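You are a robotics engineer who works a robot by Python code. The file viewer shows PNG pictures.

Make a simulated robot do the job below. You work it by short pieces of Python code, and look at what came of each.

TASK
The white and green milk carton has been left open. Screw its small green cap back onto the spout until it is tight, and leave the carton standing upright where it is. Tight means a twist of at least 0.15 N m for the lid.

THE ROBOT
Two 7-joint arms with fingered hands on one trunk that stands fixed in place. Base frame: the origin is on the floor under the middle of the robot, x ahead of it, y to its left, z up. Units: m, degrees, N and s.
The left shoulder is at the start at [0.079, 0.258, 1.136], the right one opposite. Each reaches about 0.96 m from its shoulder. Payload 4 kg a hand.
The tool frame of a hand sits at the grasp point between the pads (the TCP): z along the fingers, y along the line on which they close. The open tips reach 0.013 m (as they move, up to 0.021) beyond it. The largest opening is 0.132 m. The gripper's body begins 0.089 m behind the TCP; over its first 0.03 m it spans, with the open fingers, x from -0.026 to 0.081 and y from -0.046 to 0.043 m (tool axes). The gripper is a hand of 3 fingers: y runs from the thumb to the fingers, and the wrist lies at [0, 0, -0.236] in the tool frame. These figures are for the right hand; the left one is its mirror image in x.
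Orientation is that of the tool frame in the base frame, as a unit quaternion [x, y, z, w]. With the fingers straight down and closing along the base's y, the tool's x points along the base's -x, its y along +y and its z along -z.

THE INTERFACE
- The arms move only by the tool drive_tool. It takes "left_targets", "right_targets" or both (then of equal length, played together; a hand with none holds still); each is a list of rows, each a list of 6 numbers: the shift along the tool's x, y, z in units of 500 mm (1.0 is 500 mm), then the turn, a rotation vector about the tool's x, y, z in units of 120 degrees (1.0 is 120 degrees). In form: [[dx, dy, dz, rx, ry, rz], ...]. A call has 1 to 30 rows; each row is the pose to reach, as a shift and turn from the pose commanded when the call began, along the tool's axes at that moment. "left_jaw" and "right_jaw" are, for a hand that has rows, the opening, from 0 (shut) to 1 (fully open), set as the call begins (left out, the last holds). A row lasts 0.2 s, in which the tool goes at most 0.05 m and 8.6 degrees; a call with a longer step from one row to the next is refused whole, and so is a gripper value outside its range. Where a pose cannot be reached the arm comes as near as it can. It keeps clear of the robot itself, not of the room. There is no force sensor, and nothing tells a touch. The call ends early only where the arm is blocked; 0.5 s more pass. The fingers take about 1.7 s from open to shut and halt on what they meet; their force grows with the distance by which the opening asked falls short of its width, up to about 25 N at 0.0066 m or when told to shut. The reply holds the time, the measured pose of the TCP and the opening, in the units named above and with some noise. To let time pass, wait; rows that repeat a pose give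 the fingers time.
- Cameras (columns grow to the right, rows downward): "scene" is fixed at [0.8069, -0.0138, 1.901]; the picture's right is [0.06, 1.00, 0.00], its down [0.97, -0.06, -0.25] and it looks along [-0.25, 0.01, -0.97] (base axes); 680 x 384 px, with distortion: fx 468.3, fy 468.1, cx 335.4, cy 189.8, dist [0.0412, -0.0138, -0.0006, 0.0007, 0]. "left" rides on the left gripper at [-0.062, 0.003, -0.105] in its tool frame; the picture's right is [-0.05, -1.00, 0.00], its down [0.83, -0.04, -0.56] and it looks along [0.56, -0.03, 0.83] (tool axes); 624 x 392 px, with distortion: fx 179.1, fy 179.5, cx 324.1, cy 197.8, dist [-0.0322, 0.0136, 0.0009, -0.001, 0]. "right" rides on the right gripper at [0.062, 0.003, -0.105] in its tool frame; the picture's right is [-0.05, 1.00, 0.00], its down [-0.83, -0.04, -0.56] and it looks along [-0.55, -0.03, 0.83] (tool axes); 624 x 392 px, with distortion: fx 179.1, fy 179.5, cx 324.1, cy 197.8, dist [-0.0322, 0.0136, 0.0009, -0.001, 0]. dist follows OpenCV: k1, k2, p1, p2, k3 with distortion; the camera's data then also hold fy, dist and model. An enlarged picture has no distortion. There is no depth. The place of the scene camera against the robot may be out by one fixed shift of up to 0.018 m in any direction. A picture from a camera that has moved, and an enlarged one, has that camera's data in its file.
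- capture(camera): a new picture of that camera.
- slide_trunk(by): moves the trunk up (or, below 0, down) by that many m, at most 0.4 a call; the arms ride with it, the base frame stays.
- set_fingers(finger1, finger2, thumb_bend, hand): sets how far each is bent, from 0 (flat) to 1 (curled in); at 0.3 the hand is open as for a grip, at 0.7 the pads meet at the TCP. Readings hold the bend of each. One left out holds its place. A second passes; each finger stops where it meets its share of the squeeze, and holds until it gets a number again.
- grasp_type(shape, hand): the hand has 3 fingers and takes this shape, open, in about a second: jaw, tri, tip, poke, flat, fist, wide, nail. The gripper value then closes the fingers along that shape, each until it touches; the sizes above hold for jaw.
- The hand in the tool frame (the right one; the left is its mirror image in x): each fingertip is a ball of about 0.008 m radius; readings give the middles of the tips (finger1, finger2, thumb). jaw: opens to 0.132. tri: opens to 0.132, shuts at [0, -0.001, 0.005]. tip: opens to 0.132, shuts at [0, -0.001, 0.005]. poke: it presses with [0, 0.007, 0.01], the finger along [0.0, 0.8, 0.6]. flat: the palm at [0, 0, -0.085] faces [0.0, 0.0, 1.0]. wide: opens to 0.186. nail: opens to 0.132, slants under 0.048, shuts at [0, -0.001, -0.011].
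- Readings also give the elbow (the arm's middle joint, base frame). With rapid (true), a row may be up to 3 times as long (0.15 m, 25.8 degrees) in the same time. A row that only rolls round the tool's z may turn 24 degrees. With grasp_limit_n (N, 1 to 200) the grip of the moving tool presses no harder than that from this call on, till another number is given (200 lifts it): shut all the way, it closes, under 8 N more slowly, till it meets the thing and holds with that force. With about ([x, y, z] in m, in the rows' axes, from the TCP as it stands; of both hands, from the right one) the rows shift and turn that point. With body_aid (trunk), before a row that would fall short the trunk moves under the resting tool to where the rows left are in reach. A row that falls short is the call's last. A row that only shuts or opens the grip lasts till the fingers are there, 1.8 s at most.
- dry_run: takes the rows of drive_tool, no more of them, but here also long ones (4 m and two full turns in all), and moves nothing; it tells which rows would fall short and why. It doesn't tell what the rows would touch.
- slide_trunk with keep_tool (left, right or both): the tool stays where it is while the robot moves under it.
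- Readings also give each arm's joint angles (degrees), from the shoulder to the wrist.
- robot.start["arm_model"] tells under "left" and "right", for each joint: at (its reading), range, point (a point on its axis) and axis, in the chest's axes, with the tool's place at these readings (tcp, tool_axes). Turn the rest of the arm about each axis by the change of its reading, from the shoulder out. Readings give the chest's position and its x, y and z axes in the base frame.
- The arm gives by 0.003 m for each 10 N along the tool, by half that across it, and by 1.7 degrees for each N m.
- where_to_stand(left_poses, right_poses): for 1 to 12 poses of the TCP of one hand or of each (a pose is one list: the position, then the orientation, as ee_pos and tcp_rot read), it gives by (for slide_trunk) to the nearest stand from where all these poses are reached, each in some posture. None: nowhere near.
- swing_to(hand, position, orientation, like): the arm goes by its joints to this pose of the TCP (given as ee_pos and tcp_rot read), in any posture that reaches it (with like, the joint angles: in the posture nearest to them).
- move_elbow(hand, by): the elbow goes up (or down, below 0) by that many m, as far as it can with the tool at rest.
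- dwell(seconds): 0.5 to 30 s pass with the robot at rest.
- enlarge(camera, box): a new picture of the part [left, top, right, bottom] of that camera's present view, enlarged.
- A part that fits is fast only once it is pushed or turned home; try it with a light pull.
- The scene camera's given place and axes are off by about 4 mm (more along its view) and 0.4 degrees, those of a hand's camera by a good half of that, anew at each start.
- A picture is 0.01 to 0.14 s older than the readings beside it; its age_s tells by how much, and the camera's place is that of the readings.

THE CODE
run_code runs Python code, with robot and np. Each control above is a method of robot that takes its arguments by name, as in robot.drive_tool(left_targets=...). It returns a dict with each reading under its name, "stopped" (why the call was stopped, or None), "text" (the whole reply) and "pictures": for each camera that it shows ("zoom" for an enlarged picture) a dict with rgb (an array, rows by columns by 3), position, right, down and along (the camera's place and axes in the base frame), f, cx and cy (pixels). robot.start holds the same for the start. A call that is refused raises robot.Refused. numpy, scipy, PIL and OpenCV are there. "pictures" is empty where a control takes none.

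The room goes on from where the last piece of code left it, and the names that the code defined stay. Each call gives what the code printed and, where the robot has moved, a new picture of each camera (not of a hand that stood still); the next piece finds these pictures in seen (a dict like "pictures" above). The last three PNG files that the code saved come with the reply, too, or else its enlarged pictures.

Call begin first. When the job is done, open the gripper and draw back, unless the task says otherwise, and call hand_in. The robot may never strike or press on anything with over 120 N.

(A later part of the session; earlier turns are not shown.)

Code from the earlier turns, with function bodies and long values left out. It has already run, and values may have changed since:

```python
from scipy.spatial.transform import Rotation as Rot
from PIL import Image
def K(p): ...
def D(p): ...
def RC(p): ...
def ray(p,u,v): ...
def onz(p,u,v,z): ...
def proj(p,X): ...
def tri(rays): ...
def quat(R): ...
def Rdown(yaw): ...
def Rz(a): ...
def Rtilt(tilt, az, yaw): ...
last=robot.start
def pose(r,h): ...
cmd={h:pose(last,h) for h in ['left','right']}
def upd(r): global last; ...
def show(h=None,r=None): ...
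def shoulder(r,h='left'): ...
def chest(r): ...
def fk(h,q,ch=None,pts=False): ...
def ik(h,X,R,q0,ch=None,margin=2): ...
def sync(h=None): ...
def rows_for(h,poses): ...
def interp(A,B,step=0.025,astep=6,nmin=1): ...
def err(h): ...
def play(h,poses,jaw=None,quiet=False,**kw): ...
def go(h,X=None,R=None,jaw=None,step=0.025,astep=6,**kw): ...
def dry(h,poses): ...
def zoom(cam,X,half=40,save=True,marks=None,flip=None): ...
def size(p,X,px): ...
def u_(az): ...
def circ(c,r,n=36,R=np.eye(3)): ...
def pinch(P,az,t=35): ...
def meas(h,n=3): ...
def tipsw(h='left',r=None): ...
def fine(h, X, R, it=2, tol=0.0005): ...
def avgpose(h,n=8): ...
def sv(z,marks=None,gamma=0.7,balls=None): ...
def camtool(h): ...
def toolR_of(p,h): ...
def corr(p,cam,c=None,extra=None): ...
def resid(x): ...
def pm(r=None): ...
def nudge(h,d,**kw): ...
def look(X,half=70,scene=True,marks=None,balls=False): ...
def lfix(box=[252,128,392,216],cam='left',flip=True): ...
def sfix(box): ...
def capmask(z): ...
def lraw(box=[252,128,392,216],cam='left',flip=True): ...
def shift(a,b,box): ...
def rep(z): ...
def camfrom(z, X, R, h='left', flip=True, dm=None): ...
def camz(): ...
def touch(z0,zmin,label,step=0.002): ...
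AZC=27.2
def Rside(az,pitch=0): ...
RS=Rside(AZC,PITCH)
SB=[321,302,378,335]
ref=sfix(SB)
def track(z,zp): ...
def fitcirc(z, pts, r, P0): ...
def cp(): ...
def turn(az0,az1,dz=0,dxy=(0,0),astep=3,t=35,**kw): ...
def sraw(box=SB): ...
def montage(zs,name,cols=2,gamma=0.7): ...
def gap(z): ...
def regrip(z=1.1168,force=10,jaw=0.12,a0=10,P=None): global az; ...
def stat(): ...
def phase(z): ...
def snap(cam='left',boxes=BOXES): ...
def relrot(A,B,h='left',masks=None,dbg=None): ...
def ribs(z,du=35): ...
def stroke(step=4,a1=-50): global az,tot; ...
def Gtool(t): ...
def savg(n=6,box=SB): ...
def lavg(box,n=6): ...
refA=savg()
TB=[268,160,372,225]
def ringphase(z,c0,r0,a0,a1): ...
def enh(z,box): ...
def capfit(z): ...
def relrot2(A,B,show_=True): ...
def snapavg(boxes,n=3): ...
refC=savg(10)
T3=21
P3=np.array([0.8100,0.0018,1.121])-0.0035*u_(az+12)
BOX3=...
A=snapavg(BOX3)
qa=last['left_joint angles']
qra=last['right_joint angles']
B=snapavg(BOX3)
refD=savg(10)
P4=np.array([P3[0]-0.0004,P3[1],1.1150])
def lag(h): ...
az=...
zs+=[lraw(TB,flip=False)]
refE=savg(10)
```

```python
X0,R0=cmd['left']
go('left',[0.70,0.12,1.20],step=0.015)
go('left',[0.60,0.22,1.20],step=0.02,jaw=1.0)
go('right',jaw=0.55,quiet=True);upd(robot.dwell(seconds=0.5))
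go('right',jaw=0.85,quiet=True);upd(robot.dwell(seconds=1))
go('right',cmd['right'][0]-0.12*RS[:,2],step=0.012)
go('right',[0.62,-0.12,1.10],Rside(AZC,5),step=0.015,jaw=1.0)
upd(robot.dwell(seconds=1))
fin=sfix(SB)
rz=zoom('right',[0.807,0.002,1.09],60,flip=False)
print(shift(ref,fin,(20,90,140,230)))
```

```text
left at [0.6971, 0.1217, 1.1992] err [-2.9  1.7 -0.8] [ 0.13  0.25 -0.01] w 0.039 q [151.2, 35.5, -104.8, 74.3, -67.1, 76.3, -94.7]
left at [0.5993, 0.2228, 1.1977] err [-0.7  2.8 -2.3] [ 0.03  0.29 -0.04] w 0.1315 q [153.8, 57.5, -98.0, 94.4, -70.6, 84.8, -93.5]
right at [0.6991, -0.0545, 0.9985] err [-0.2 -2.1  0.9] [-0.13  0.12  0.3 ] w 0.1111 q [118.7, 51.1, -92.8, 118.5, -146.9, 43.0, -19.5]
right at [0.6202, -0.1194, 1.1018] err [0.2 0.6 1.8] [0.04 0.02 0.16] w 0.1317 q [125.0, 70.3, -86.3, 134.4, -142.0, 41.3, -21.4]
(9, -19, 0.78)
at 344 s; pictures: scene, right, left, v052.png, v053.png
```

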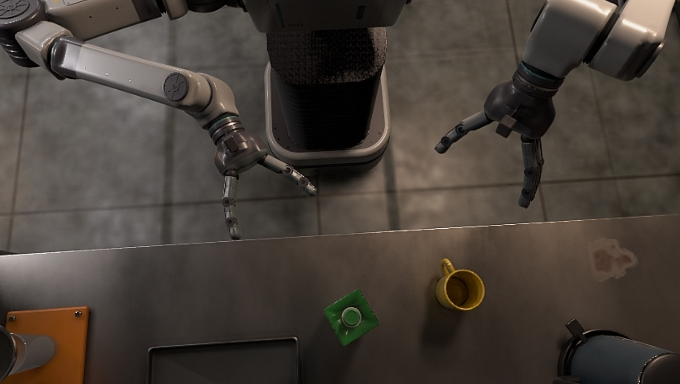

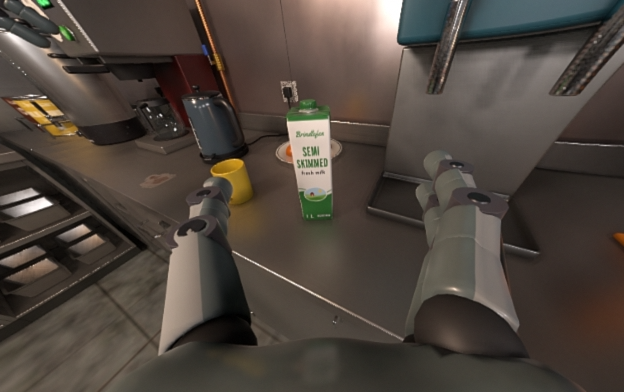

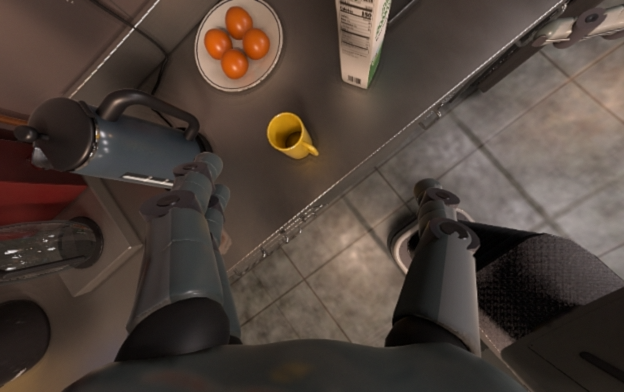

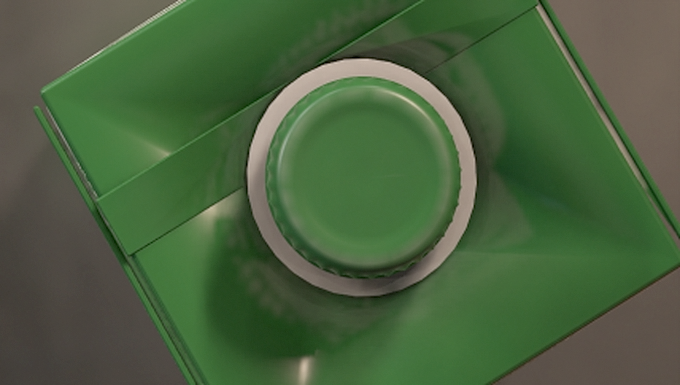

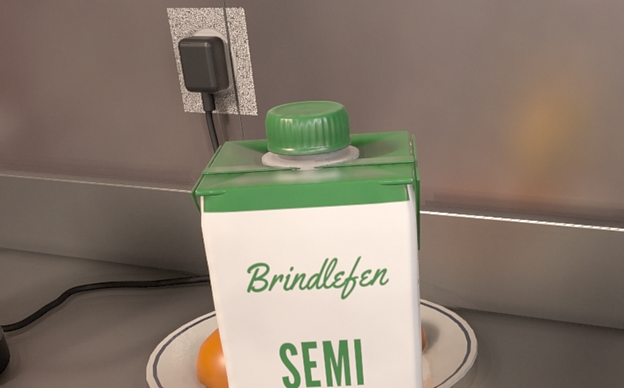

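Request:
hand_in()

```text
Handed in.
```

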